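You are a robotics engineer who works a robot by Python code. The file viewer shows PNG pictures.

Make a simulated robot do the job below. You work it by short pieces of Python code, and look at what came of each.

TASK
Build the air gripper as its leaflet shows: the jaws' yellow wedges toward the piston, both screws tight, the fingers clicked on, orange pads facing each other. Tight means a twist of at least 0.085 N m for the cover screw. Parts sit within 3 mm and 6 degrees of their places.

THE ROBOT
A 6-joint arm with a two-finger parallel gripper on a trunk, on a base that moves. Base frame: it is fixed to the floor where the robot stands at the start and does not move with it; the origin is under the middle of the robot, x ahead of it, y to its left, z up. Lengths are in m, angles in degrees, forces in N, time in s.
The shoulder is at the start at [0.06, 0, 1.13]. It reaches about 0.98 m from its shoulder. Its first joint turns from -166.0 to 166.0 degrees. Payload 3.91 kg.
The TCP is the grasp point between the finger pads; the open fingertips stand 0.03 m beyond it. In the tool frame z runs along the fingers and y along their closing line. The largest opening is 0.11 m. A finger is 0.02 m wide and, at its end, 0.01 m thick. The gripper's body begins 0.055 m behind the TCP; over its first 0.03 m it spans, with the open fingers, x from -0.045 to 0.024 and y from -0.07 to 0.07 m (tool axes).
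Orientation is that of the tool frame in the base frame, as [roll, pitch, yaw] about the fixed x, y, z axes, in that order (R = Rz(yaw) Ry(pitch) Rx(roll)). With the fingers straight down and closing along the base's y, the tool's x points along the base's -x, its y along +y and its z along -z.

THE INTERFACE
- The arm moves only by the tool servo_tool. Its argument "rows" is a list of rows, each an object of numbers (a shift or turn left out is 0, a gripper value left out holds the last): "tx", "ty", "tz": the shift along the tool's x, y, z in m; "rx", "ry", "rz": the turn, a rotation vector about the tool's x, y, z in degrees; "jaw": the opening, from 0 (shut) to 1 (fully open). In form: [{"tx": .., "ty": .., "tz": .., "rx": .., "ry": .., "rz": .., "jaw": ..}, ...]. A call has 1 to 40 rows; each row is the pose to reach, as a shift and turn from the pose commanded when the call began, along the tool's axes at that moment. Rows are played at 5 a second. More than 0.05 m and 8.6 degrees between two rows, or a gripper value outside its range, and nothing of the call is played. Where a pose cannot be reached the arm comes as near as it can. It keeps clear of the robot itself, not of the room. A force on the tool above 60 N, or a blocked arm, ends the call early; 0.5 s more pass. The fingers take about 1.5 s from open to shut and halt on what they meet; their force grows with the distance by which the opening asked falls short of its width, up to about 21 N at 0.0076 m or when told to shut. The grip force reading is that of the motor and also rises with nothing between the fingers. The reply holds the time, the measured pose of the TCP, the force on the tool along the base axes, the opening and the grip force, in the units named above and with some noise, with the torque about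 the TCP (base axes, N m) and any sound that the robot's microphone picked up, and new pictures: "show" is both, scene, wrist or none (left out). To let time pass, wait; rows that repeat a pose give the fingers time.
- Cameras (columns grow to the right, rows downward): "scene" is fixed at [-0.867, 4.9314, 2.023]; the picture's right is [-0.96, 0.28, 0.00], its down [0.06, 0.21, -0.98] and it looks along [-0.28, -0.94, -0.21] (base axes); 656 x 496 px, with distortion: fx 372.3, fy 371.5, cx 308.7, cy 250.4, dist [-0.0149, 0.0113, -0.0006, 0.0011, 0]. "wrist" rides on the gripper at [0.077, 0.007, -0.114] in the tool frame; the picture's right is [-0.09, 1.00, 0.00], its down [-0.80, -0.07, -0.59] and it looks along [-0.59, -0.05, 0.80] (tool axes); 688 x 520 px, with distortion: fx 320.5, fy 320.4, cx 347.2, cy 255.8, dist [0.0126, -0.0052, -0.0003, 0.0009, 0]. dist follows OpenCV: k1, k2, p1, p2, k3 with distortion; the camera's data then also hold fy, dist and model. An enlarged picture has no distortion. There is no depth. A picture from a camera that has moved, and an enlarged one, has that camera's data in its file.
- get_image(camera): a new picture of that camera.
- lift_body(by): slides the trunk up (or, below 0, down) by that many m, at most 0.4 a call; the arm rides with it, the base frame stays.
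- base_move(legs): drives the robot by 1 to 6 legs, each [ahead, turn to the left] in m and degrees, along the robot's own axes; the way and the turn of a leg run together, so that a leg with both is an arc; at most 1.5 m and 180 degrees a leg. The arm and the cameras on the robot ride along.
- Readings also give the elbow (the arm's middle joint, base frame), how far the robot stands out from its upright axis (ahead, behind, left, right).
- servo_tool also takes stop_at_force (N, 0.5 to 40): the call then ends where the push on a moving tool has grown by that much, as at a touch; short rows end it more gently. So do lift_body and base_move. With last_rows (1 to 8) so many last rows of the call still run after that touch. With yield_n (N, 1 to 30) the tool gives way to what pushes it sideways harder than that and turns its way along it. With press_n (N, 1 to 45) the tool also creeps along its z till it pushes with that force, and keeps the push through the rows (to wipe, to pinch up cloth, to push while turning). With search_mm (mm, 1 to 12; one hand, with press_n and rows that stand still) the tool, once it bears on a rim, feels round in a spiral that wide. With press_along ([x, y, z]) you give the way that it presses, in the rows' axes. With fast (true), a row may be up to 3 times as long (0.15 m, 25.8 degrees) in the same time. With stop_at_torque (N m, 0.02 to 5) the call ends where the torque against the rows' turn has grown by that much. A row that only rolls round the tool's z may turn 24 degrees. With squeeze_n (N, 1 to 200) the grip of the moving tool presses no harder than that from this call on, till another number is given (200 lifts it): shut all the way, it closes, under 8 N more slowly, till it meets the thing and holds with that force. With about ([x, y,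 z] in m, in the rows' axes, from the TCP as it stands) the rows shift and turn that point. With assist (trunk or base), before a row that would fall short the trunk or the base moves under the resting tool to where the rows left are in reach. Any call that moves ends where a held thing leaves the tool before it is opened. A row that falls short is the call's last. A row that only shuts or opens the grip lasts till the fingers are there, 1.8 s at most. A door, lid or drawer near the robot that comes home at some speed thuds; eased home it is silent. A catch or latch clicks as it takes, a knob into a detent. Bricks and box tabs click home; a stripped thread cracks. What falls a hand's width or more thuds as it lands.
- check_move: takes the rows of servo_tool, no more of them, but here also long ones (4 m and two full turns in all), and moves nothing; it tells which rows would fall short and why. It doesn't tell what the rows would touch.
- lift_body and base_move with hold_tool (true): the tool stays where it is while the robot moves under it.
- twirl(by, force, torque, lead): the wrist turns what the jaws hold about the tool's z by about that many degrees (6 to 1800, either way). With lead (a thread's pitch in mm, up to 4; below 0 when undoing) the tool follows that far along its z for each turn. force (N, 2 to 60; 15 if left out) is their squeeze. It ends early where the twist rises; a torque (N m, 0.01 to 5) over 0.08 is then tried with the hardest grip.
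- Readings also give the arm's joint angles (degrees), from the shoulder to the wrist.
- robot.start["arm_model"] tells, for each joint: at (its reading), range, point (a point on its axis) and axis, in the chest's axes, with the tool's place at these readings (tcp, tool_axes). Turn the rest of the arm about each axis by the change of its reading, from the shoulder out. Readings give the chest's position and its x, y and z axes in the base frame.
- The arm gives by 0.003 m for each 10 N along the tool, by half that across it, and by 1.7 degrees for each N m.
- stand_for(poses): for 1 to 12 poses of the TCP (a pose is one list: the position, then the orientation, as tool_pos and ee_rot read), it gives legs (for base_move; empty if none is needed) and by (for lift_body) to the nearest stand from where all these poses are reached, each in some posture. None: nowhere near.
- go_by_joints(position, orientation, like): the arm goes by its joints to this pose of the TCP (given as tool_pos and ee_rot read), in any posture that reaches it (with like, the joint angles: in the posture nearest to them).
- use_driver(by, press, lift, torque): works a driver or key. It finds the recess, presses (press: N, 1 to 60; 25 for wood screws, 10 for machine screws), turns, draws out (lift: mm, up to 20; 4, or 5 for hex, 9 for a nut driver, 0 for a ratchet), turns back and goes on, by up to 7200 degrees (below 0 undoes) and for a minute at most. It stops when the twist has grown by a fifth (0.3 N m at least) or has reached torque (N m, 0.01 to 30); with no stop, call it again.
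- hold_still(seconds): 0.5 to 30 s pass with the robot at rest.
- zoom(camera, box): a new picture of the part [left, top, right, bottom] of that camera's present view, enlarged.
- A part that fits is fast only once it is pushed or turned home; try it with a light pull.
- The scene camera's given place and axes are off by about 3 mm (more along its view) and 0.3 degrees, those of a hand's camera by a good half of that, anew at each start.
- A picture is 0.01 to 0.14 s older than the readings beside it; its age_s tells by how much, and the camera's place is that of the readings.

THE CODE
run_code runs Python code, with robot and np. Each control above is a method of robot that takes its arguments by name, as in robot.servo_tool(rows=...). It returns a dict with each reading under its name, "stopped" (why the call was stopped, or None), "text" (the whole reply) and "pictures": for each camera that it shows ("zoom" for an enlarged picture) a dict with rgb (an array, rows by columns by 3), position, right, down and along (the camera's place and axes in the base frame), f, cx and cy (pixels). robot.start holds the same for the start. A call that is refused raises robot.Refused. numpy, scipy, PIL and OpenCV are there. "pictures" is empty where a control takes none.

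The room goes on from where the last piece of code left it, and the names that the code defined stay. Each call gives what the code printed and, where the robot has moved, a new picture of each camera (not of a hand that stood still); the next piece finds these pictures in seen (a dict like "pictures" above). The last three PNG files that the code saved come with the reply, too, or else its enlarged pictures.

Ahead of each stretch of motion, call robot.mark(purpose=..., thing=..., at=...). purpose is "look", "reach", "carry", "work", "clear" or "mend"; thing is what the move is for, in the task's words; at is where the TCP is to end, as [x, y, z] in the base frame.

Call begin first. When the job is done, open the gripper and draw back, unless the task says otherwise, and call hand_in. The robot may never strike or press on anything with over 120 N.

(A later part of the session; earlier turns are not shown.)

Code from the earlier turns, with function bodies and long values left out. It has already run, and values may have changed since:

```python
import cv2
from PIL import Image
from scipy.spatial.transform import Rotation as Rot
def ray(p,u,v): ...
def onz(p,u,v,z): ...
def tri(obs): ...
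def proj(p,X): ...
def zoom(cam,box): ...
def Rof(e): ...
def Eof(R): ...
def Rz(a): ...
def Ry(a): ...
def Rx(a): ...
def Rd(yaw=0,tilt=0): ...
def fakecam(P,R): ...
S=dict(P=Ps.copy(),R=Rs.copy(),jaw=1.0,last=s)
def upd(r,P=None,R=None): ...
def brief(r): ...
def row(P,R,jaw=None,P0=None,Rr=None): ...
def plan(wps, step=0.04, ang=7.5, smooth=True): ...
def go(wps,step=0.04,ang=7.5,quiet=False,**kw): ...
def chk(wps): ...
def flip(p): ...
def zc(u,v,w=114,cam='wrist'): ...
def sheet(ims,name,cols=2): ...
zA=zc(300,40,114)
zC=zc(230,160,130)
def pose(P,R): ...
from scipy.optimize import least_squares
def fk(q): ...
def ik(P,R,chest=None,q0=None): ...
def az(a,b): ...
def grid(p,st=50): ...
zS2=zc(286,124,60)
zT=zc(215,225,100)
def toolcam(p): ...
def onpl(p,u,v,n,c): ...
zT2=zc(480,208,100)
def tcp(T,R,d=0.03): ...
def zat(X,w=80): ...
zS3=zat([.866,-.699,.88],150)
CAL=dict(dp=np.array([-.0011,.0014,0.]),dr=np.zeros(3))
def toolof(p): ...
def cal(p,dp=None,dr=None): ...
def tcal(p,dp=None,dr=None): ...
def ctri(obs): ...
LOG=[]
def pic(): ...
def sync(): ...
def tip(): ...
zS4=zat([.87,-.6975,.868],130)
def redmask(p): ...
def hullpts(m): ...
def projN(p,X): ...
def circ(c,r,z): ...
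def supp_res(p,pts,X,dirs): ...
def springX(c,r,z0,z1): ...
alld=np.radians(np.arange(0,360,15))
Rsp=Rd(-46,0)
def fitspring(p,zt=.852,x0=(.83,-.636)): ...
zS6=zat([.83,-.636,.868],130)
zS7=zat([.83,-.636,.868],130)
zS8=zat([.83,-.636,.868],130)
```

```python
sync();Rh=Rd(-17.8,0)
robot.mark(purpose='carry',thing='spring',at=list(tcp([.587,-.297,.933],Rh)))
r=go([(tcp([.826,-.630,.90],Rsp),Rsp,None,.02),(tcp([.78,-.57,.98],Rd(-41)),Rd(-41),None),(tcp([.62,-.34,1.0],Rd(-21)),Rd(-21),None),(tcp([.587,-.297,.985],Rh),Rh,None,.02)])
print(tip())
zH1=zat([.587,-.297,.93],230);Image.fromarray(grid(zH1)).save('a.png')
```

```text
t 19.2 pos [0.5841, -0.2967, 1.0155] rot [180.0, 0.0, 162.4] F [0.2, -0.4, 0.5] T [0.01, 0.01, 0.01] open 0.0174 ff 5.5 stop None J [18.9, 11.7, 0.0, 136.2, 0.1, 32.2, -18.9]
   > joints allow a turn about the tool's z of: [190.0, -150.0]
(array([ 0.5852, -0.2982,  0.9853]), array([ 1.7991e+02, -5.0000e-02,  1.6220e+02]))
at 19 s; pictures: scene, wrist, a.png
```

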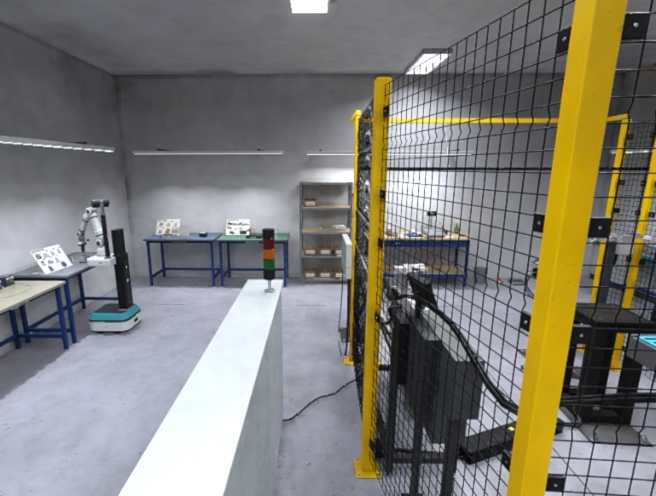

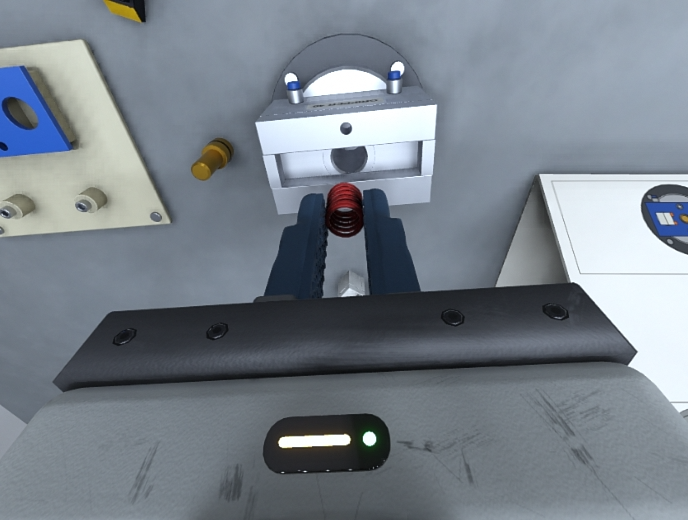

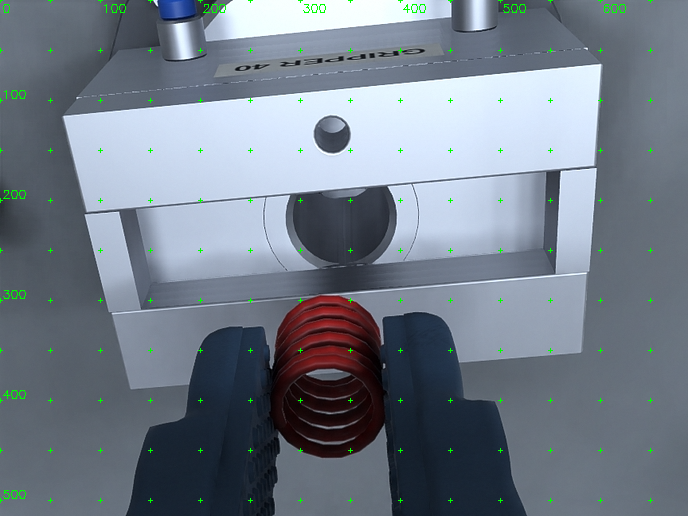

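```python
zP1=zc(212,160,80);zSc1=zc(55,200,110);zCv1=zc(60,110,130)
cA=[(77,142),(600,155),(588,412),(134,406)];cH=[(63,116),(601,63.5),(582,352),(130,389)]
for a,b in zip(cA,cH):print(ctri([(zA,*a),(zH1,*b)]))
print('hole',ctri([(zA,344,189),(zH1,332,134)]))
print('floor corners',ctri([(zA,150,281),(zH1,150,283)]),ctri([(zA,559,290),(zH1,544,248)]))
p=cal(zH1)
for z in (.926,.928,.93,.932):
    c=[onz(p,u,v,z) for u,v in cH];m=np.mean(c,0)
    print(z,m.round(4),[round(np.linalg.norm(c[(i+1)%4]-c[i]),4) for i in range(4)],round(az(c[0],c[1]),2),round(az(c[3],c[2]),2))
    Rl=Rz(az(c[0],c[1])-90)
    print('   slot',[(Rl.T@(onz(p,u,v,z)-m))[:2].round(4) for u,v in [(119,209),(560,170),(556,274),(141,309),(332,134)]])
    print('   floor',[(Rl.T@(onz(p,u,v,z-.014)-m))[:2].round(4) for u,v in [(150,283),(544,248),(286,217),(397,213),(293,216),(389,212)]])
sheet([grid(zP1),grid(zSc1),grid(zCv1),grid(zc(350,160,80))],'a.png')
```

```text
(array([ 0.5387613 , -0.33364906,  0.93703565]), [0.0004, 0.0004])
(array([ 0.56918653, -0.23692053,  0.93780189]), [0.0003, 0.0003])
(array([ 0.62623626, -0.25484845,  0.93678316]), [0.0006, 0.0006])
(array([ 0.59611795, -0.35220723,  0.93574479]), [0.0006, 0.0006])
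hole (array([ 0.56178833, -0.28773129,  0.93710497]), [0.0, 0.0])
floor corners (array([ 0.57939766, -0.33993951,  0.92267246]), [0.0005, 0.0005]) (array([ 0.60541859, -0.2553223 ,  0.92421249]), [0.0003, 0.0003])
0.926 [ 0.5865 -0.2959  0.926 ] [np.float64(0.1082), np.float64(0.0632), np.float64(0.1085), np.float64(0.0632)] 72.44 72.45
   slot [array([-0.0118, -0.047 ]), array([-0.0115,  0.047 ]), array([0.0115, 0.0472]), array([ 0.0113, -0.0472]), array([-0.0231,  0.    ])]
   floor [array([ 0.0109, -0.0472]), array([0.0108, 0.047 ]), array([-0.0021, -0.0126]), array([-0.0006,  0.0129]), array([-0.0021, -0.011 ]), array([-0.001 ,  0.0111])]
0.928 [ 0.5858 -0.2956  0.928 ] [np.float64(0.1071), np.float64(0.0625), np.float64(0.1075), np.float64(0.0626)] 72.44 72.45
   slot [array([-0.0117, -0.0466]), array([-0.0114,  0.0466]), array([0.0114, 0.0468]), array([ 0.0112, -0.0467]), array([-0.0229,  0.    ])]
   floor [array([ 0.0109, -0.0468]), array([0.0108, 0.0466]), array([-0.002 , -0.0125]), array([-0.0006,  0.0128]), array([-0.0021, -0.0109]), array([-0.001,  0.011])]
0.93 [ 0.5851 -0.2953  0.93  ] [np.float64(0.1061), np.float64(0.0619), np.float64(0.1064), np.float64(0.0619)] 72.44 72.45
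   slot [array([-0.0116, -0.0461]), array([-0.0113,  0.0461]), array([0.0113, 0.0463]), array([ 0.0111, -0.0463]), array([-0.0227,  0.    ])]
   floor [array([ 0.0108, -0.0464]), array([0.0107, 0.0461]), array([-0.0019, -0.0124]), array([-0.0005,  0.0127]), array([-0.002 , -0.0108]), array([-0.0009,  0.0109])]
0.932 [ 0.5844 -0.295   0.932 ] [np.float64(0.105), np.float64(0.0613), np.float64(0.1053), np.float64(0.0613)] 72.44 72.45
   slot [array([-0.0115, -0.0456]), array([-0.0112,  0.0457]), array([0.0112, 0.0459]), array([ 0.011 , -0.0458]), array([-0.0224,  0.    ])]
   floor [array([ 0.0108, -0.046 ]), array([0.0107, 0.0457]), array([-0.0018, -0.0123]), array([-0.0005,  0.0126]), array([-0.0019, -0.0107]), array([-0.0009,  0.0108])]
at 19 s; pictures: a.png
```

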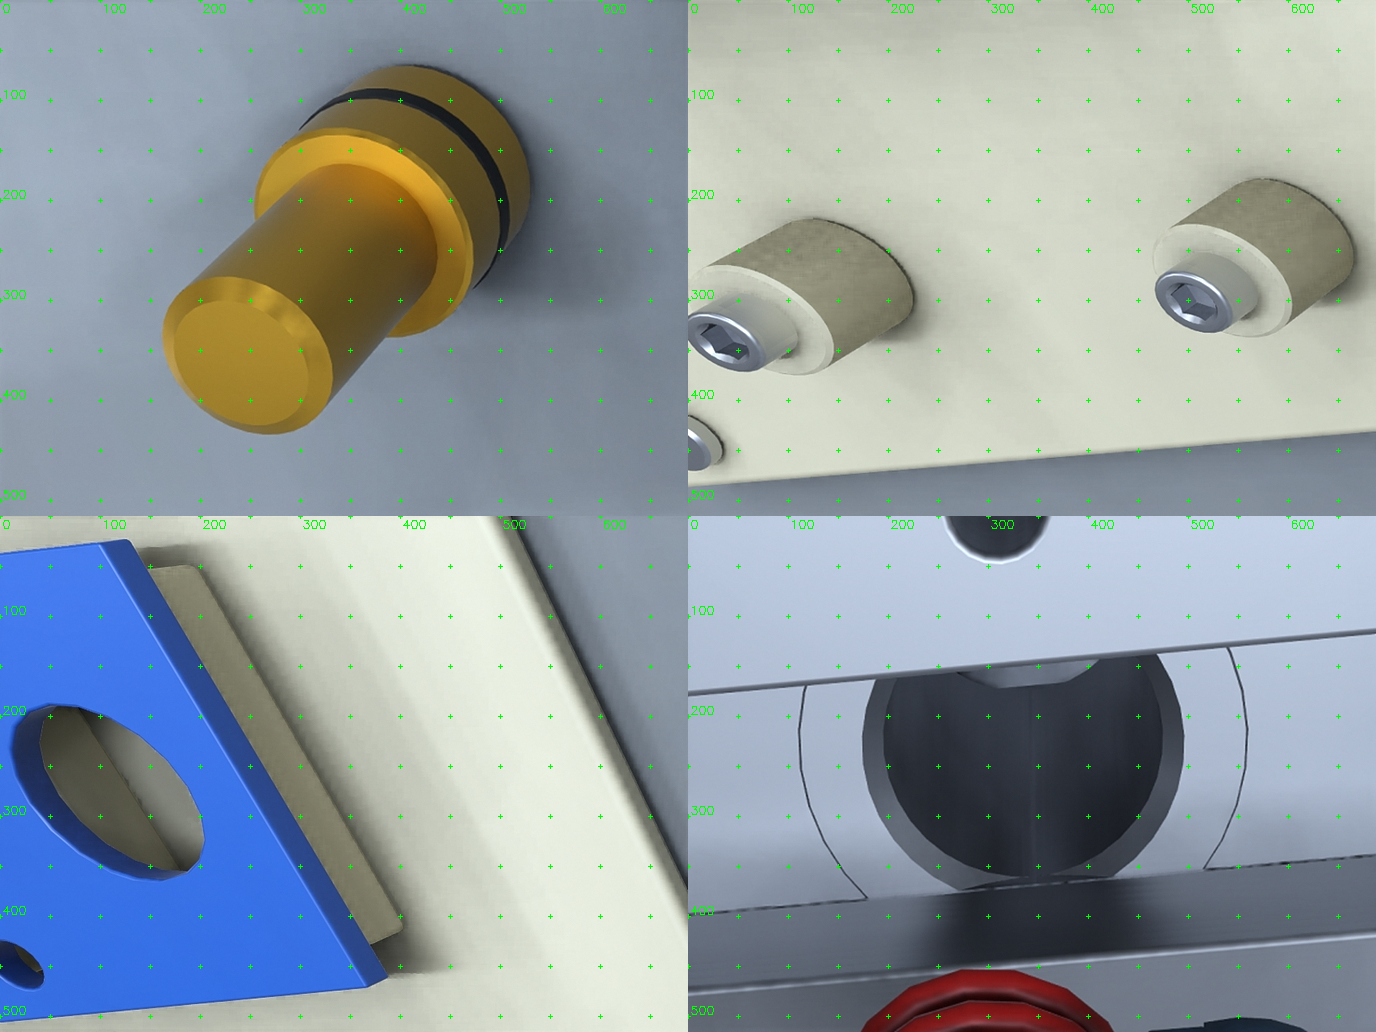

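```python
FO=[(.1102,zT,(381,96),zT2,(277,77)),(.0374,zS3,(113,362),zS3,(550,327)),(0,zS4,(267,179),zS4,(334,173)),(.0358,zS6,(95,268),zS6,(583,230)),(.0289,zS7,(121,164),zS7,(526,131)),(.0174,zS8,(180,155),zS8,(466,132))]
W=[]
for o,pa,a,pb,b in FO:
    A=onpl(toolcam(pa),*a,[0,0,1],.03);B=onpl(toolcam(pb),*b,[0,0,1],.03)
    print(o,A.round(4),B.round(4),round(B[1]-A[1]-o,5),round((A[1]+B[1])/2,5));W.append((o,B[1]-A[1]))
print(np.polyfit(*np.array(W).T,1))
for a,b,c,d in LOG: print((b.T@(c-a)).round(4),Rot.from_matrix(b.T@d).as_rotvec(degrees=True).round(2))
```

```text
0.1102 [ 0.0101 -0.0625  0.03  ] [0.01   0.0594 0.03  ] 0.01172 -0.00157
0.0374 [ 0.0102 -0.025   0.03  ] [0.0102 0.0221 0.03  ] 0.00977 -0.00146
0 [ 0.01   -0.0047  0.03  ] [0.0101 0.0016 0.03  ] 0.00623 -0.00154
0.0358 [ 0.0102 -0.0242  0.03  ] [0.0101 0.0211 0.03  ] 0.00953 -0.00155
0.0289 [ 0.0101 -0.0205  0.03  ] [0.0101 0.0175 0.03  ] 0.00915 -0.0015
0.0174 [ 0.0101 -0.0148  0.03  ] [0.0101 0.0118 0.03  ] 0.00919 -0.00146
[1.04107196 0.0076922 ]
[-0.0003 -0.0006 -0.0003] [-0.07 -0.02 -0.01]
[-0.0012 -0.0013  0.0007] [ 0.02 -0.04 -0.03]
[-0.0012 -0.0012 -0.0016] [ 0.02 -0.01  0.06]
[ 0.0002  0.     -0.0028] [ 0.03 -0.03  0.04]
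at 19 s; pictures: none, as the robot has not moved
```

```python
for k in (0,0.5,1.0,1.3):
    CAL['dp']=np.array([-.0011,.0015,0])+k*np.array([-.0021,-.0002,.0041])
    X=[ctri([(zA,*a),(zH1,*b)])[0] for a,b in zip(cA,cH)];m=np.mean(X,0)
    L=[]
    for p,cc in ((zA,cA),(zH1,cH)):
        c=[onz(cal(p),u,v,m[2]) for u,v in cc];L.append([round(np.linalg.norm(c[(i+1)%4]-c[i]),4) for i in range(4)])
    print(k,m.round(4),np.array(L).tolist())
    for zt in (.848,.850,.852):
        print('   ',zt,[fitspring(p,zt,x)[0][:3].tolist() for p,x in [(zC,(.87,-.7)),(zS2,(.87,-.7)),(zS3,(.87,-.7)),(zS6,(.83,-.636)),(zS7,(.83,-.636))]])
```

```text
0 [ 0.5826 -0.2943  0.9368] [[0.1008, 0.0587, 0.1006, 0.059], [0.1024, 0.0598, 0.1028, 0.0598]]
    0.848 [[0.87302, -0.70399, 0.00948], [0.87216, -0.70127, 0.00936], [0.87163, -0.69907, 0.00959], [0.83251, -0.6387, 0.00963], [0.83233, -0.63757, 0.00962]]
    0.85 [[0.87053, -0.70173, 0.00944], [0.87044, -0.69968, 0.00932], [0.87077, -0.69808, 0.00948], [0.83198, -0.63799, 0.00953], [0.83172, -0.63678, 0.0095]]
    0.852 [[0.86803, -0.69946, 0.0094], [0.86873, -0.69809, 0.00928], [0.86992, -0.69709, 0.00938], [0.83145, -0.63729, 0.00942], [0.83112, -0.636, 0.00938]]
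0.5 [ 0.5825 -0.294   0.9382] [[0.1001, 0.0584, 0.0999, 0.0586], [0.1006, 0.0587, 0.1009, 0.0588]]
    0.848 [[0.87372, -0.70328, 0.00946], [0.87303, -0.70149, 0.00934], [0.87191, -0.69946, 0.0095], [0.83263, -0.63881, 0.00952], [0.83236, -0.6376, 0.00949]]
    0.85 [[0.87122, -0.70101, 0.00942], [0.87131, -0.6999, 0.0093], [0.87105, -0.69847, 0.00939], [0.8321, -0.6381, 0.00942], [0.83175, -0.63681, 0.00937]]
    0.852 [[0.86873, -0.69875, 0.00938], [0.8696, -0.69832, 0.00926], [0.8702, -0.69747, 0.00929], [0.83157, -0.63739, 0.00931], [0.83115, -0.63603, 0.00925]]
1.0 [ 0.5824 -0.2937  0.9397] [[0.0995, 0.058, 0.0993, 0.0582], [0.0988, 0.0577, 0.0991, 0.0577]]
    0.848 [[0.87442, -0.70256, 0.00944], [0.8739, -0.70171, 0.00932], [0.87219, -0.69985, 0.00941], [0.83275, -0.63891, 0.00941], [0.83239, -0.63763, 0.00937]]
    0.85 [[0.87192, -0.7003, 0.0094], [0.87218, -0.70013, 0.00928], [0.87133, -0.69885, 0.00931], [0.83222, -0.6382, 0.00931], [0.83178, -0.63684, 0.00925]]
    0.852 [[0.86943, -0.69803, 0.00935], [0.87046, -0.69854, 0.00924], [0.87048, -0.69786, 0.0092], [0.83169, -0.63749, 0.0092], [0.83118, -0.63606, 0.00913]]
1.3 [ 0.5823 -0.2936  0.9405] [[0.0991, 0.0577, 0.0989, 0.058], [0.0977, 0.057, 0.098, 0.057]]
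    0.848 [[0.87484, -0.70213, 0.00942], [0.87442, -0.70185, 0.00931], [0.87236, -0.70008, 0.00936], [0.83282, -0.63897, 0.00935], [0.83241, -0.63765, 0.0093]]
    0.85 [[0.87234, -0.69987, 0.00938], [0.8727, -0.70026, 0.00927], [0.8715, -0.69909, 0.00925], [0.83229, -0.63826, 0.00924], [0.8318, -0.63686, 0.00917]]
    0.852 [[0.86985, -0.6976, 0.00934], [0.87099, -0.69867, 0.00923], [0.87065, -0.69809, 0.00915], [0.83176, -0.63755, 0.00913], [0.8312, -0.63608, 0.00905]]
at 19 s; pictures: none, as the robot has not moved
```

```python
from scipy.ndimage import map_coordinates, gaussian_filter
CAL['dp']=np.array([-.0028,.00135,.0033])
def edgefit(p,segs,x0,free=(0,1,2,3),rng=(14,6,3),mask=None,n=30,calf=None,name=None):
    # segs: list of (A,B) or ('c',centre,r,a0,a1) in the part's frame; x=(x,y,z,yaw,rx,ry)
    c=(calf or cal)(p);im=np.stack([gaussian_filter(p['rgb'][...,k].astype(float),.8) for k in range(3)],-1)
    X=[];T=[]
    for sg in segs:
        if isinstance(sg[0],str):
            _,cc,rr,a0,a1=sg;a=np.radians(np.linspace(a0,a1,n))
            X+=list(np.array(cc)+rr*np.c_[np.cos(a),np.sin(a),0*a]);T+=list(np.c_[-np.sin(a),np.cos(a),0*a])
        else:
            A,B=np.array(sg[0],float),np.array(sg[1],float)
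            for f in np.linspace(.08,.92,n):X.append(A+(B-A)*f);T.append((B-A)/np.linalg.norm(B-A))
    X=np.array(X);T=np.array(T);x=np.zeros(6);x[:len(x0)]=x0;free=list(free)
    W=lambda x,Y:Y@(Rz(x[3])@Rx(x[4])@Ry(x[5])).T+x[:3]
    for rg in rng:
        u=projN(c,W(x,X));t=projN(c,W(x,X+T*1e-4))-u;t/=np.linalg.norm(t,axis=1)[:,None];nn=np.c_[-t[:,1],t[:,0]]
        ss=np.arange(-rg,rg+.01,.25);Q=u[:,None]+ss[None,:,None]*nn[:,None]
        g=np.sqrt(sum(np.gradient(map_coordinates(im[...,k],[Q[...,1],Q[...,0]],order=1,mode='nearest'),axis=1)**2 for k in range(3)))
        g=gaussian_filter(g,(0,2));k=g.argmax(1);q=Q[np.arange(len(k)),k]
        ok=(g.max(1)>.6)&(k>0)&(k<len(ss)-1)&(q[:,0]>2)&(q[:,1]>2)&(q[:,0]<im.shape[1]-3)&(q[:,1]<im.shape[0]-3)
        if mask is not None:
            ui=np.clip(u.round().astype(int),0,[im.shape[1]-1,im.shape[0]-1]);ok&=~mask[ui[:,1],ui[:,0]]
        def f(y):
            z=x.copy();z[free]=y;return ((projN(c,W(z,X[ok]))-q[ok])*nn[ok]).sum(1)
        o=least_squares(f,x[free],loss='cauchy',f_scale=max(.7,rg/6),x_scale=np.array([.001]*3+[1]*3)[free]);x[free]=o.x
    if name is not None:
        v=grid(p)
        for a in projN(c,W(x,X)):cv2.circle(v,(int(round(a[0])),int(round(a[1]))),1,(255,0,255),-1)
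        if isinstance(name,list):name.append(v)
        else:Image.fromarray(v).save(name)
    return x,round(float(np.median(np.abs(o.fun))),2),int((np.abs(o.fun)<1.5).sum())
def rect(a,b,z=0,c=(0,0)):
    P=[(c[0]-a,c[1]-b,z),(c[0]-a,c[1]+b,z),(c[0]+a,c[1]+b,z),(c[0]+a,c[1]-b,z)];return [(P[i],P[(i+1)%4]) for i in range(4)]
def fmask(p,d=15):
    a=p['rgb'].astype(int);m=((a[...,2]>1.45*a[...,0])&(a[...,2]<150)&(a[...,2]<1.75*a[...,1]))|(redmask(p)>0)
    m=cv2.morphologyEx(m.astype(np.uint8),cv2.MORPH_OPEN,np.ones((5,5),np.uint8))
    return cv2.dilate(m,np.ones((d,d),np.uint8))>0
HS=rect(.029,.05)
Hx,e,n=edgefit(zH1,HS,[.5825,-.294,.938,-17.55],mask=fmask(zH1),name='b.png');print(Hx.round(4),e,n)
def loc(X,H=None):
    H=Hx if H is None else H;return (Rz(H[3]).T@(np.array(X)-H[:3])).round(4)
def wor(X,H=None):
    H=Hx if H is None else H;return Rz(H[3])@np.array(X,float)+H[:3]
print('slot',[loc(onz(cal(zH1),u,v,Hx[2])) for u,v in [(119,209),(560,170),(556,274),(141,309),(332,134),(314,135),(351,133)]])
# spring in the hand
P,R=toolof(zS8);sp=fitspring(zS8,.850)[0];print('spring in tool',R.T@(np.array([sp[0],sp[1],.85])-P))
h=hullpts(redmask(zH1));print('front edge now/then',onpl(tcal(zH1),*h[h[:,1].argmin()],[0,0,1],.042),end=' ')
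h=hullpts(redmask(zS8));print(onpl(tcal(zS8),*h[h[:,1].argmin()],[0,0,1],.042))
sync();Rh=Rd(Hx[3])
r=go([(tcp(wor([0,0,.018]),Rh),Rh,None,.01)]);print(tip())
zH2=zat(wor([0,0,0]),250);H2,e,n=edgefit(zH2,HS,Hx,mask=fmask(zH2),name='a.png');print(H2.round(4),e,n,'tip in housing',loc(tip()[0],H2))
```

```text
[  0.5824  -0.2943   0.9384 -17.6143   0.       0.    ] 0.23 71
slot [array([-0.0107, -0.0433,  0.    ]), array([-0.0105,  0.0435,  0.    ]), array([0.0108, 0.0437, 0.    ]), array([ 0.0107, -0.0435,  0.    ]), array([-0.0211,  0.0001,  0.    ]), array([-0.0213, -0.0033,  0.    ]), array([-0.021 ,  0.0037,  0.    ])]
spring in tool [-0.00064222  0.00011905  0.04238456]
front edge now/then [ 0.00802827 -0.00082967  0.042     ] [ 0.0079695  -0.00095841  0.042     ]
t 20.1 pos [0.5815, -0.294, 0.9871] rot [180.0, -0.1, 162.4] F [1.0, -0.2, 0.4] T [0.0, -0.01, 0.04] open 0.0174 ff 5.4 stop None J [18.6, 15.5, 0.0, 137.9, 0.1, 26.8, -18.7]
   > joints allow a turn about the tool's z of: [190.0, -150.0]
(array([ 0.5827, -0.2937,  0.9564]), array([ 1.7988e+02, -1.5000e-01,  1.6217e+02]))
[  0.5822  -0.2941   0.9389 -17.5913   0.       0.    ] 0.26 73 tip in housing [0.0003 0.0005 0.0175]
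at 20 s; pictures: scene, wrist, b.png, a.png
```

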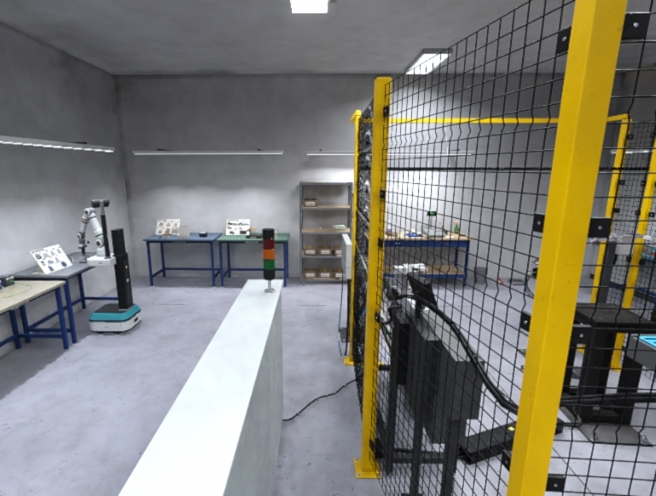

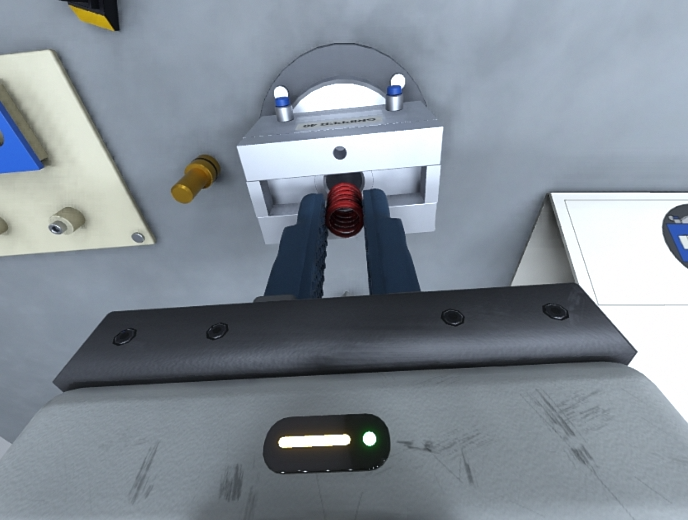

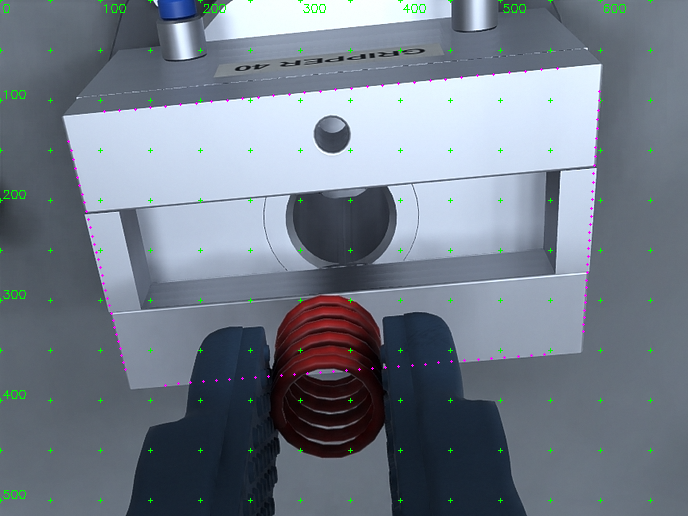

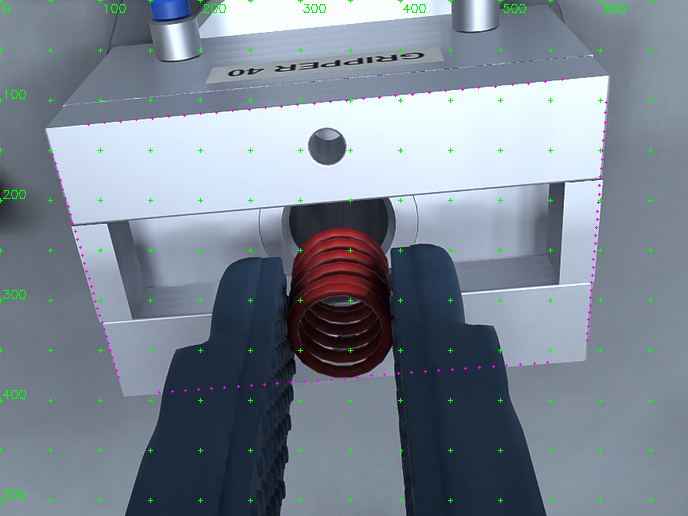

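```python
zP2=zc(196,178,80)
sync()
r=go([(tcp(wor([-.0002,-.0001,.012],H2),Rh),Rh,None,.005),(tcp(wor([-.0002,-.0001,-.005],H2),Rh),Rh,None,.003)],stop_at_force=3);print(tip())
def hfit(name='a.png',w=260,segs=None):
    z=zat(wor([0,0,0]),w);H,e,n=edgefit(z,segs or HS,Hx,mask=fmask(z),name=name);print('H',H[:4].round(4),e,n,'tip in housing',loc(tip()[0],H));return H,z
H3,zH3=hfit()
```

```text
t 21.4 pos [0.5815, -0.2948, 0.9815] rot [180.0, -0.3, 162.8] F [0.3, 0.3, 0.0] T [-0.04, -0.04, -0.01] open 0.0174 ff 6.1 stop stopped in row 4: the force on the tool changed by as much as was asked; the commanded pose now lies on the row's line, as far along as the tool got J [18.8, 16.3, 0.0, 138.0, 0.1, 25.9, -19.4]
   > joints allow a turn about the tool's z of: [190.0, -150.0]
   > stopped in row 4: the force on the tool changed by as much as was asked; the commanded pose now lies on the row's line, as far along as the tool got
(array([ 0.5824, -0.2954,  0.9518]), array([ 1.7987e+02, -1.7000e-01,  1.6260e+02]))
H [  0.5822  -0.2944   0.9395 -17.6419] 0.25 75 tip in housing [ 0.0005 -0.0009  0.0123]
at 21 s; pictures: scene, wrist, a.png
```

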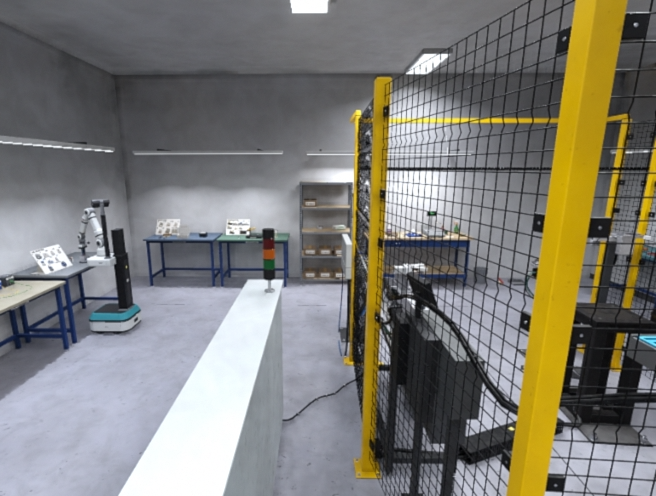

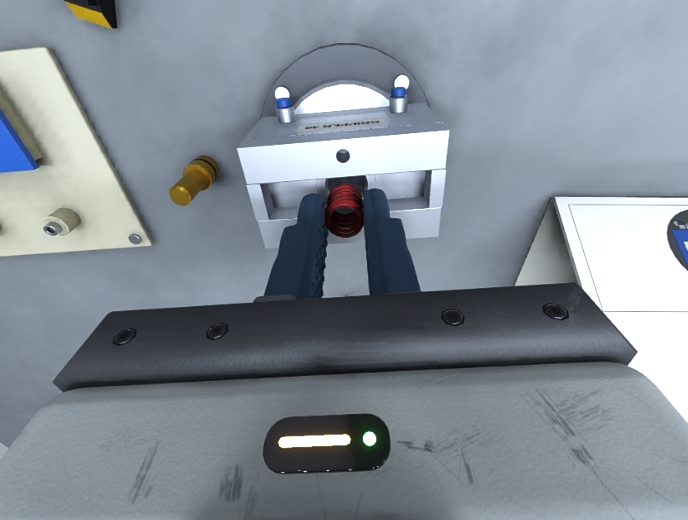

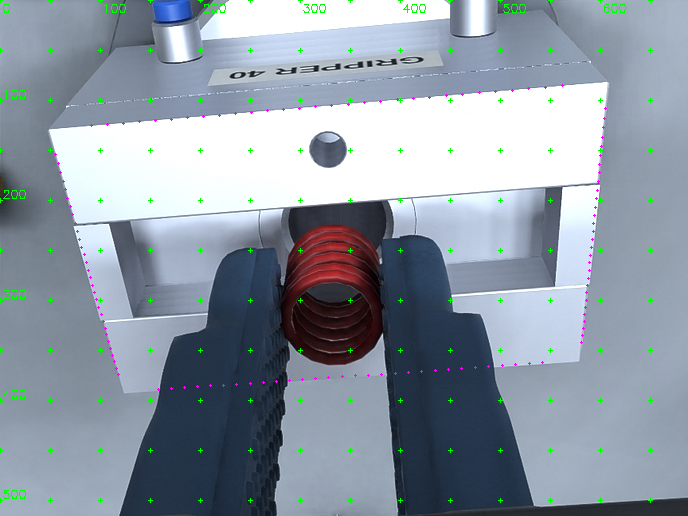

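```python
za=zc(345,205,90);Image.fromarray(grid(za)).save('a.png')
for p in (zS8,zH1,zH2,zH3,za):
    h=hullpts(redmask(p));a=h[h[:,1]<=h[:,1].min()+1].mean(0);b=h[h[:,1]>=h[:,1].max()-1].mean(0)
    print(onpl(tcal(p),*a,[0,0,1],.0414).round(4),onpl(tcal(p),*b,[0,0,1],.0194).round(4))
```

```text
[0.0081 0.0008 0.0414] [-0.0103 -0.0004  0.0194]
[0.008  0.0007 0.0414] [ 0.0045 -0.0061  0.0194]
[0.0081 0.0008 0.0414] [ 0.0034 -0.0066  0.0194]
[0.0071 0.0006 0.0414] [ 0.0013 -0.0075  0.0194]
[0.0071 0.0007 0.0414] [ 0.0027 -0.0073  0.0194]
at 21 s; pictures: a.png
```

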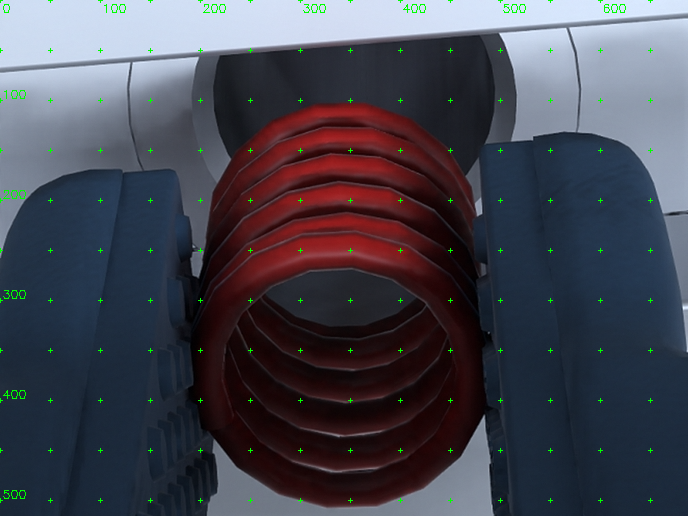

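```python
def redmask(p):
    a=p['rgb'].astype(float)+2;return ((a[...,0]>1.35*np.maximum(a[...,1],a[...,2]))&(a[...,0]>12)).astype(np.uint8)
for p in (zS8,zH1,zH2,zH3,za):
    h=hullpts(redmask(p));a=h[h[:,1]<=h[:,1].min()+1].mean(0);b=h[h[:,1]>=h[:,1].max()-1].mean(0)
    print(onpl(tcal(p),*a,[0,0,1],.0414).round(4),onpl(tcal(p),*b,[0,0,1],.0194).round(4))
```

```text
[0.0081 0.0008 0.0414] [-0.0104 -0.0003  0.0194]
[0.008  0.0008 0.0414] [-0.0101 -0.0004  0.0194]
[0.0081 0.0008 0.0414] [-0.0101 -0.0003  0.0194]
[0.007  0.0007 0.0414] [-0.0103 -0.0003  0.0194]
[0.0072 0.0007 0.0414] [-0.0105 -0.0003  0.0194]
at 21 s; pictures: none, as the robot has not moved
```

```python
sync()
r=go([(tcp(wor([-.0018,0,.0135],H3),Rh),Rh,None,.002),(tcp(wor([-.0018,0,.001],H3),Rh),Rh,None,.0025)],stop_at_force=3);print(tip())
H3,zH3=hfit()
```

```text
t 23.7 pos [0.5792, -0.2929, 0.9697] rot [179.9, 0.3, 162.8] F [-0.4, -0.1, 1.4] T [-0.01, 0.02, 0.01] open 0.0174 ff 5.5 stop stopped in row 7: the force on the tool changed by as much as was asked; the commanded pose now lies on the row's line, as far along as the tool got J [18.8, 17.6, 0.0, 139.0, 0.5, 23.1, -19.8]
   > joints allow a turn about the tool's z of: [190.0, -150.0]
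   > stopped in row 7: the force on the tool changed by as much as was asked; the commanded pose now lies on the row's line, as far along as the tool got
(array([ 0.5799, -0.2934,  0.9407]), array([179.94,   0.34, 162.71]))
H [  0.5818  -0.2941   0.9398 -17.5175] 0.25 72 tip in housing [-0.002   0.0001  0.0009]
at 24 s; pictures: scene, wrist, a.png
```

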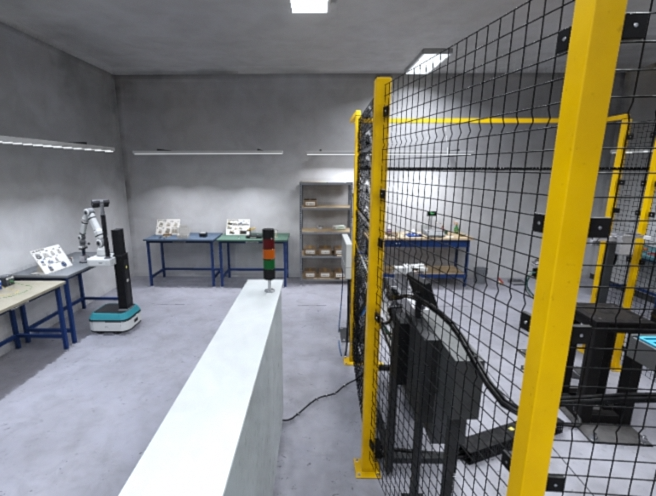

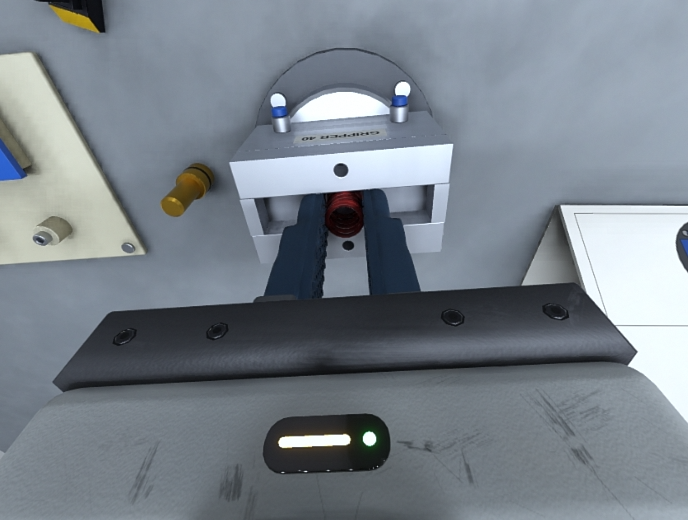

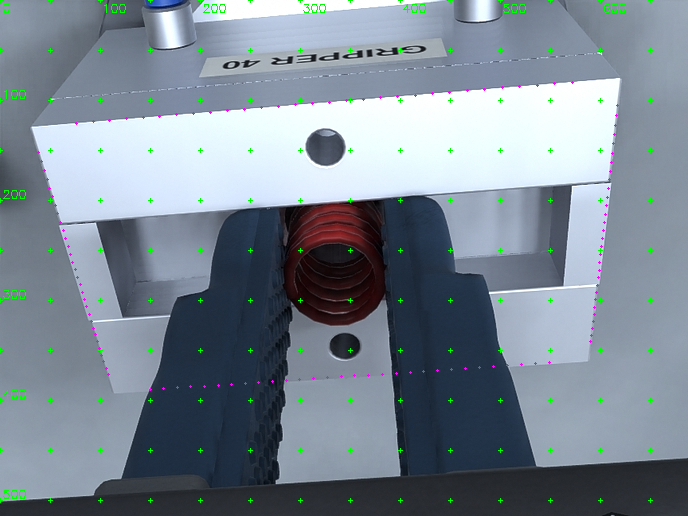

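```python
zP3=zc(186,190,80);zSc3=zc(55,232,60)
sync()
robot.mark(purpose='clear',thing='spring',at=list(tcp(wor([0,0,.05]),Rh)))
r=go([(S['P']+[0,0,.0007],None,0.235)],quiet=True)
r=go([(S['P']+[0,0,.001],None,0.24),(S['P']+[0,0,.003],None,0.25),(tcp(wor([0,-.005,.045]),Rh),Rh,0.28,.02)])
H3,zH3=hfit()
Image.fromarray(grid(zat(wor([0,0,-.02]),80))).save('b.png')
```

```text
t 25.6 pos [0.581, -0.2982, 1.0112] rot [-179.8, 0.2, 162.3] F [0.5, 0.6, 0.5] T [0.04, 0.0, 0.03] open 0.0314 ff 0.0 stop None J [19.2, 11.8, 0.0, 136.8, -0.3, 31.2, -19.0]
   > joints allow a turn about the tool's z of: [190.0, -150.0]
H [  0.5807  -0.2941   0.9407 -17.6051] 0.21 76 tip in housing [ 0.0013 -0.0049  0.0429]
at 26 s; pictures: scene, wrist, a.png, b.png
```

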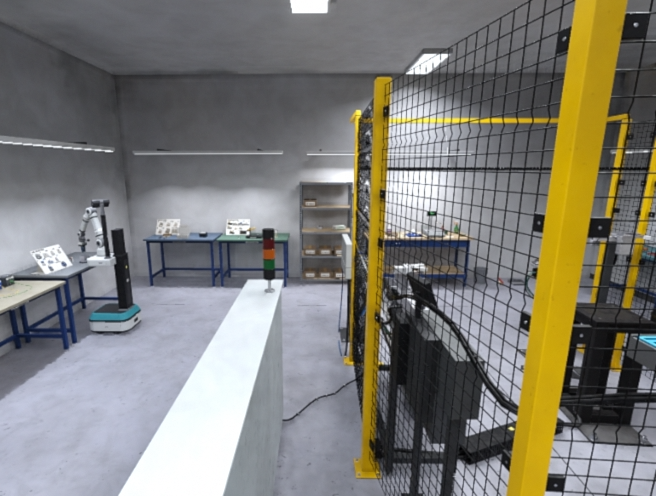

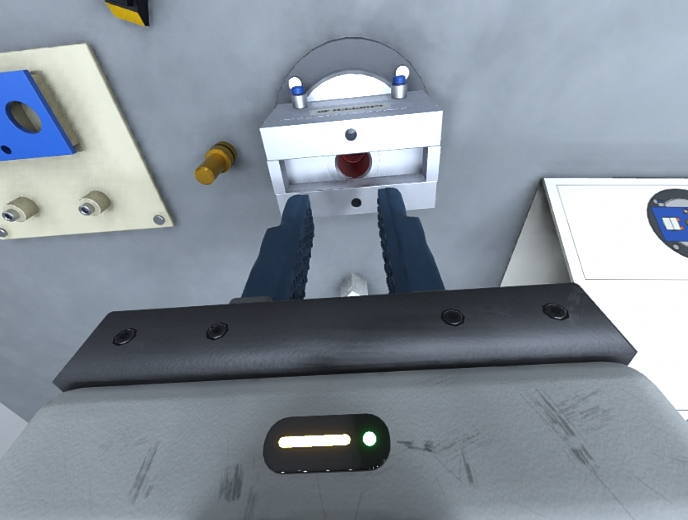

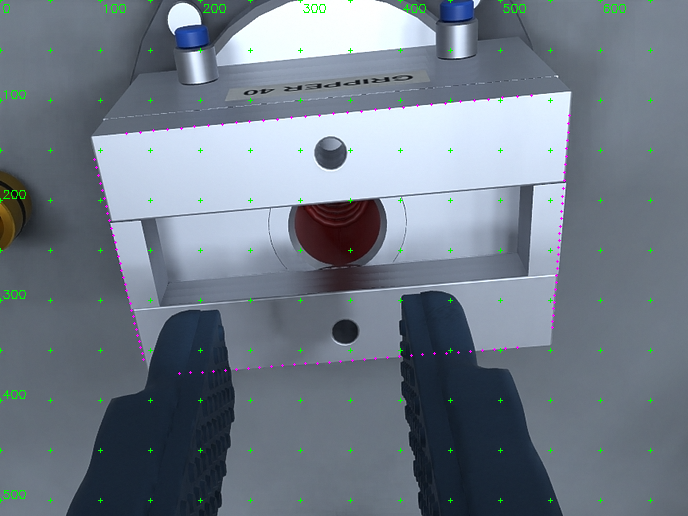

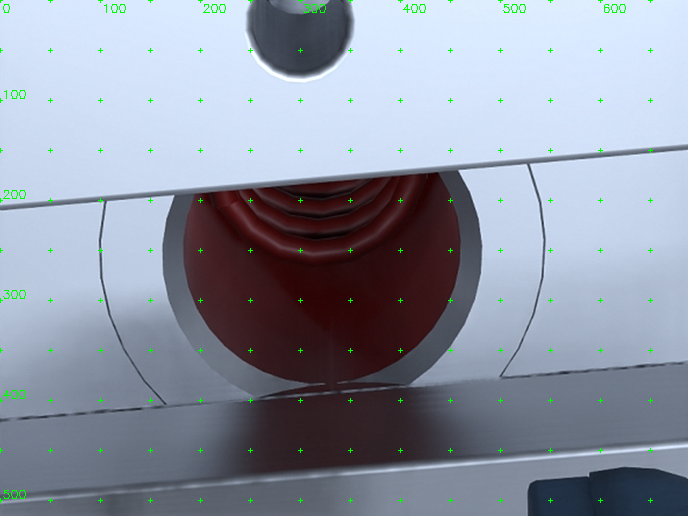

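```python
zb=zat(wor([0,0,-.02]),80)
def onloc(p,u,v,ax,val,H):
    n=Rz(H[3])[:,ax];return loc(onpl(cal(p),u,v,n,n@H[:3]+val),H)
print('spring top',onloc(zb,322,264,0,.0095,H3),'floor',onloc(zb,600,372,0,.0107,H3),'bore bottom',onloc(zH1,340,198,0,.0103,Hx))
zP4=zc(215,163,80)
def brassmask(p):
    a=p['rgb'].astype(float)+2;m=((a[...,0]>1.15*a[...,2])&(a[...,1]>1.05*a[...,2])).astype(np.uint8)
    return cv2.morphologyEx(m,cv2.MORPH_CLOSE,np.ones((25,25),np.uint8))
def pistX(x,zt):
    c=x[:2];return np.vstack([circ(c,x[2]-.001,zt),circ(c,x[2],zt+.001),circ(c,x[2],zt+x[5]),circ(c,x[3],zt+x[4]-.0015),circ(c,x[3]-.0015,zt+x[4])])
ad=np.radians(np.arange(0,360,4))
for p in (zP1,zP2,zP3,zP4):
    h=hullpts(brassmask(p))
    o=least_squares(lambda x:supp_res(cal(p),h,pistX(x,.850),ad),[.55,-.398,.01,.0065,.06,.017],x_scale=.001);print(o.x.round(4),np.abs(o.fun).max().round(1))
```

```text
spring top [ 0.0095 -0.0002 -0.0382] floor [ 0.0107  0.0207 -0.0138] bore bottom [ 0.0103 -0.0009 -0.0587]
[ 0.5582 -0.4016  0.0099  0.0071  0.052   0.0231] 2.5
[ 0.5582 -0.4017  0.0099  0.0071  0.052   0.023 ] 1.9
[ 0.558  -0.4022  0.01    0.0071  0.052   0.023 ] 2.2
[ 0.557  -0.402   0.0099  0.0071  0.0523  0.0242] 1.9
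at 26 s; pictures: 132_zoom.png, 133_zoom.png
```

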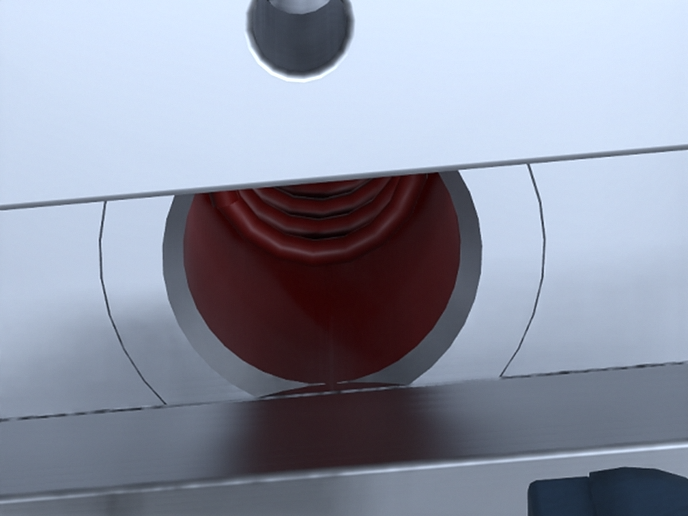

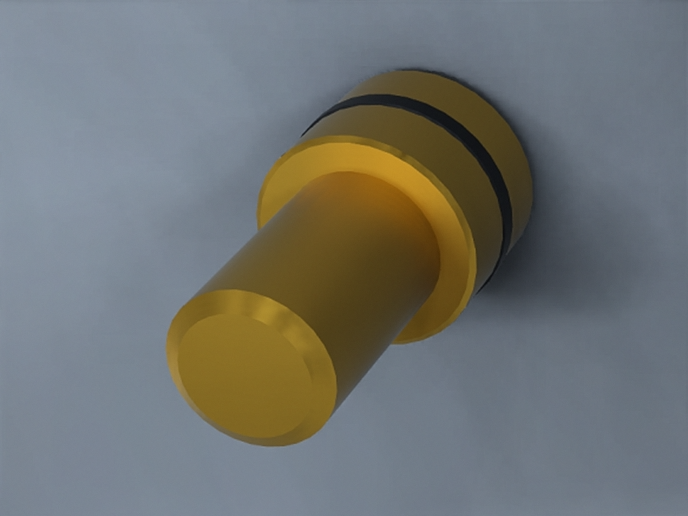

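```python
sync();Hx=np.array([.5820,-.2942,.9393,-17.6,0,0]);Rh=Rd(-17.6)
robot.mark(purpose='reach',thing='piston',at=list(tcp([.5578,-.4018,.888],Rh)))
r=go([(tcp([.561,-.39,.965],Rh),Rh,None,.03),(tcp([.5575,-.4018,.93],Rh),Rh,None,.02),(tcp([.5575,-.4018,.908],Rh),Rh,None,.012)]);print(tip())
def fitpist(p,zt=.85):
    h=hullpts(brassmask(p))
    o=least_squares(lambda x:supp_res(cal(p),h,pistX([x[0],x[1],.00995,.0071,.052,.023],x[2]),ad),[.558,-.4,zt],x_scale=.001);return o.x.round(4),np.abs(o.fun).max().round(1)
zP5=zat([.558,-.402,.88],110);print(fitpist(zP5));Image.fromarray(grid(zP5)).save('a.png')
```

```text
t 27.7 pos [0.5576, -0.4, 0.9384] rot [-180.0, 0.1, 162.3] F [1.0, 0.5, 0.6] T [0.0, 0.02, -0.03] open 0.0314 ff 0.0 stop None J [33.2, 27.5, 0.0, 129.1, 0.0, 23.3, -33.2]
   > joints allow a turn about the tool's z of: [200.0, -140.0]
(array([ 0.5598, -0.402 ,  0.9085]), array([1.7997e+02, 1.2000e-01, 1.6226e+02]))
(array([ 0.559 , -0.4016,  0.8508]), np.float64(1.9))
at 28 s; pictures: scene, wrist, a.png
```

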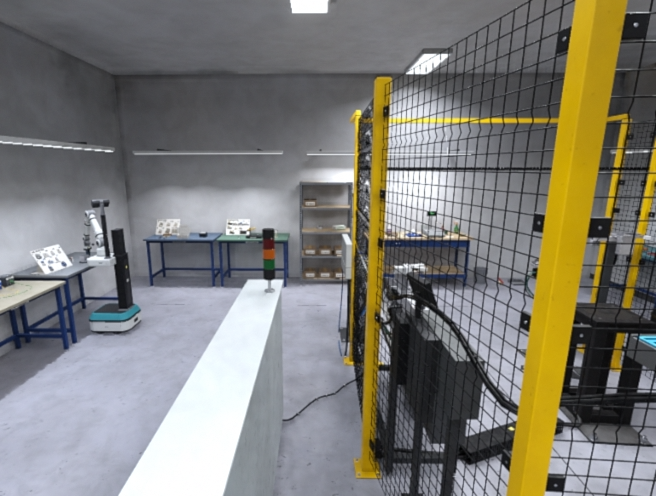

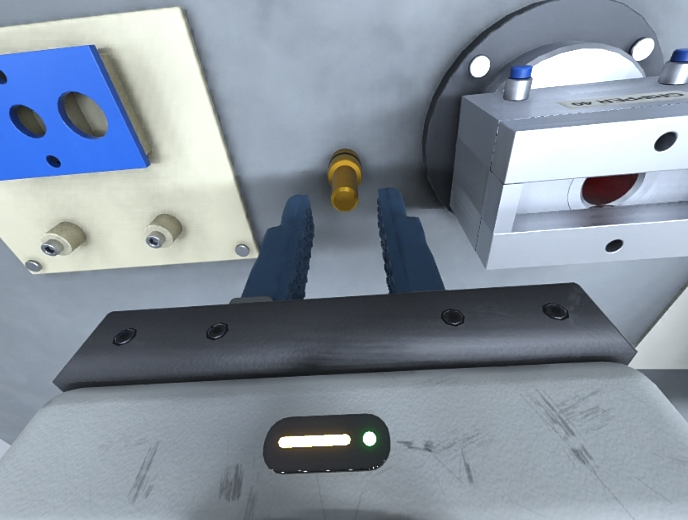

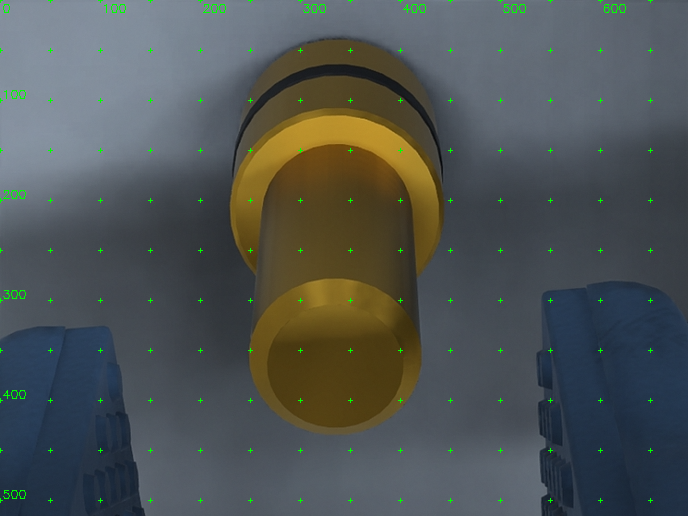

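```python
zSc4=zc(160,234,60);zSc5=zc(60,240,70);zCv2=zc(95,112,190)
sync()
r=go([(tcp([.559,-.4016,.8878],Rh),Rh,0.21,.008)]);print(tip())
zP6=zat([.558,-.402,.88],110);f=fitpist(zP6);print(f)
if np.linalg.norm(tip()[0][:2]-f[0][:2])<.0015:
    r=go([(S['P'],None,0.0)],squeeze_n=7.5);print(tip())
    zP6=zat([.558,-.402,.88],110);f=fitpist(zP6);print(f)
    P,R=toolof(zP6);pin=R.T@(f[0]-P);print('piston in tool',pin)
Image.fromarray(grid(zP6)).save('a.png')
```

```text
t 28.9 pos [0.5568, -0.4017, 0.9168] rot [-180.0, 0.0, 162.8] F [0.1, -0.5, -0.5] T [-0.01, -0.03, -0.02] open 0.0256 ff 0.1 stop None J [33.2, 30.5, 0.0, 129.4, 0.0, 20.2, -33.8]
   > joints allow a turn about the tool's z of: [200.0, -140.0]
(array([ 0.5572, -0.4014,  0.8862]), array([1.7995e+02, 7.0000e-02, 1.6266e+02]))
(array([ 0.5569, -0.4015,  0.8516]), np.float64(5.4))
t 30.0 pos [0.5564, -0.4016, 0.917] rot [-180.0, -0.1, 162.8] F [-0.1, 0.6, 0.3] T [-0.04, 0.03, 0.02] open 0.0133 ff 5.9 stop None J [33.2, 30.5, 0.0, 129.4, -0.1, 20.3, -33.7]
   > mean force: [-0.18, 0.12, 0.28]
   > joints allow a turn about the tool's z of: [200.0, -140.0]
(array([ 0.5568, -0.4013,  0.8865]), array([ 1.7994e+02, -3.0000e-02,  1.6267e+02]))
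(array([ 0.5571, -0.4013,  0.8511]), np.float64(9.2))
piston in tool [-3.21703500e-04  1.58222883e-05  6.53515222e-02]
at 30 s; pictures: scene, wrist, a.png
```

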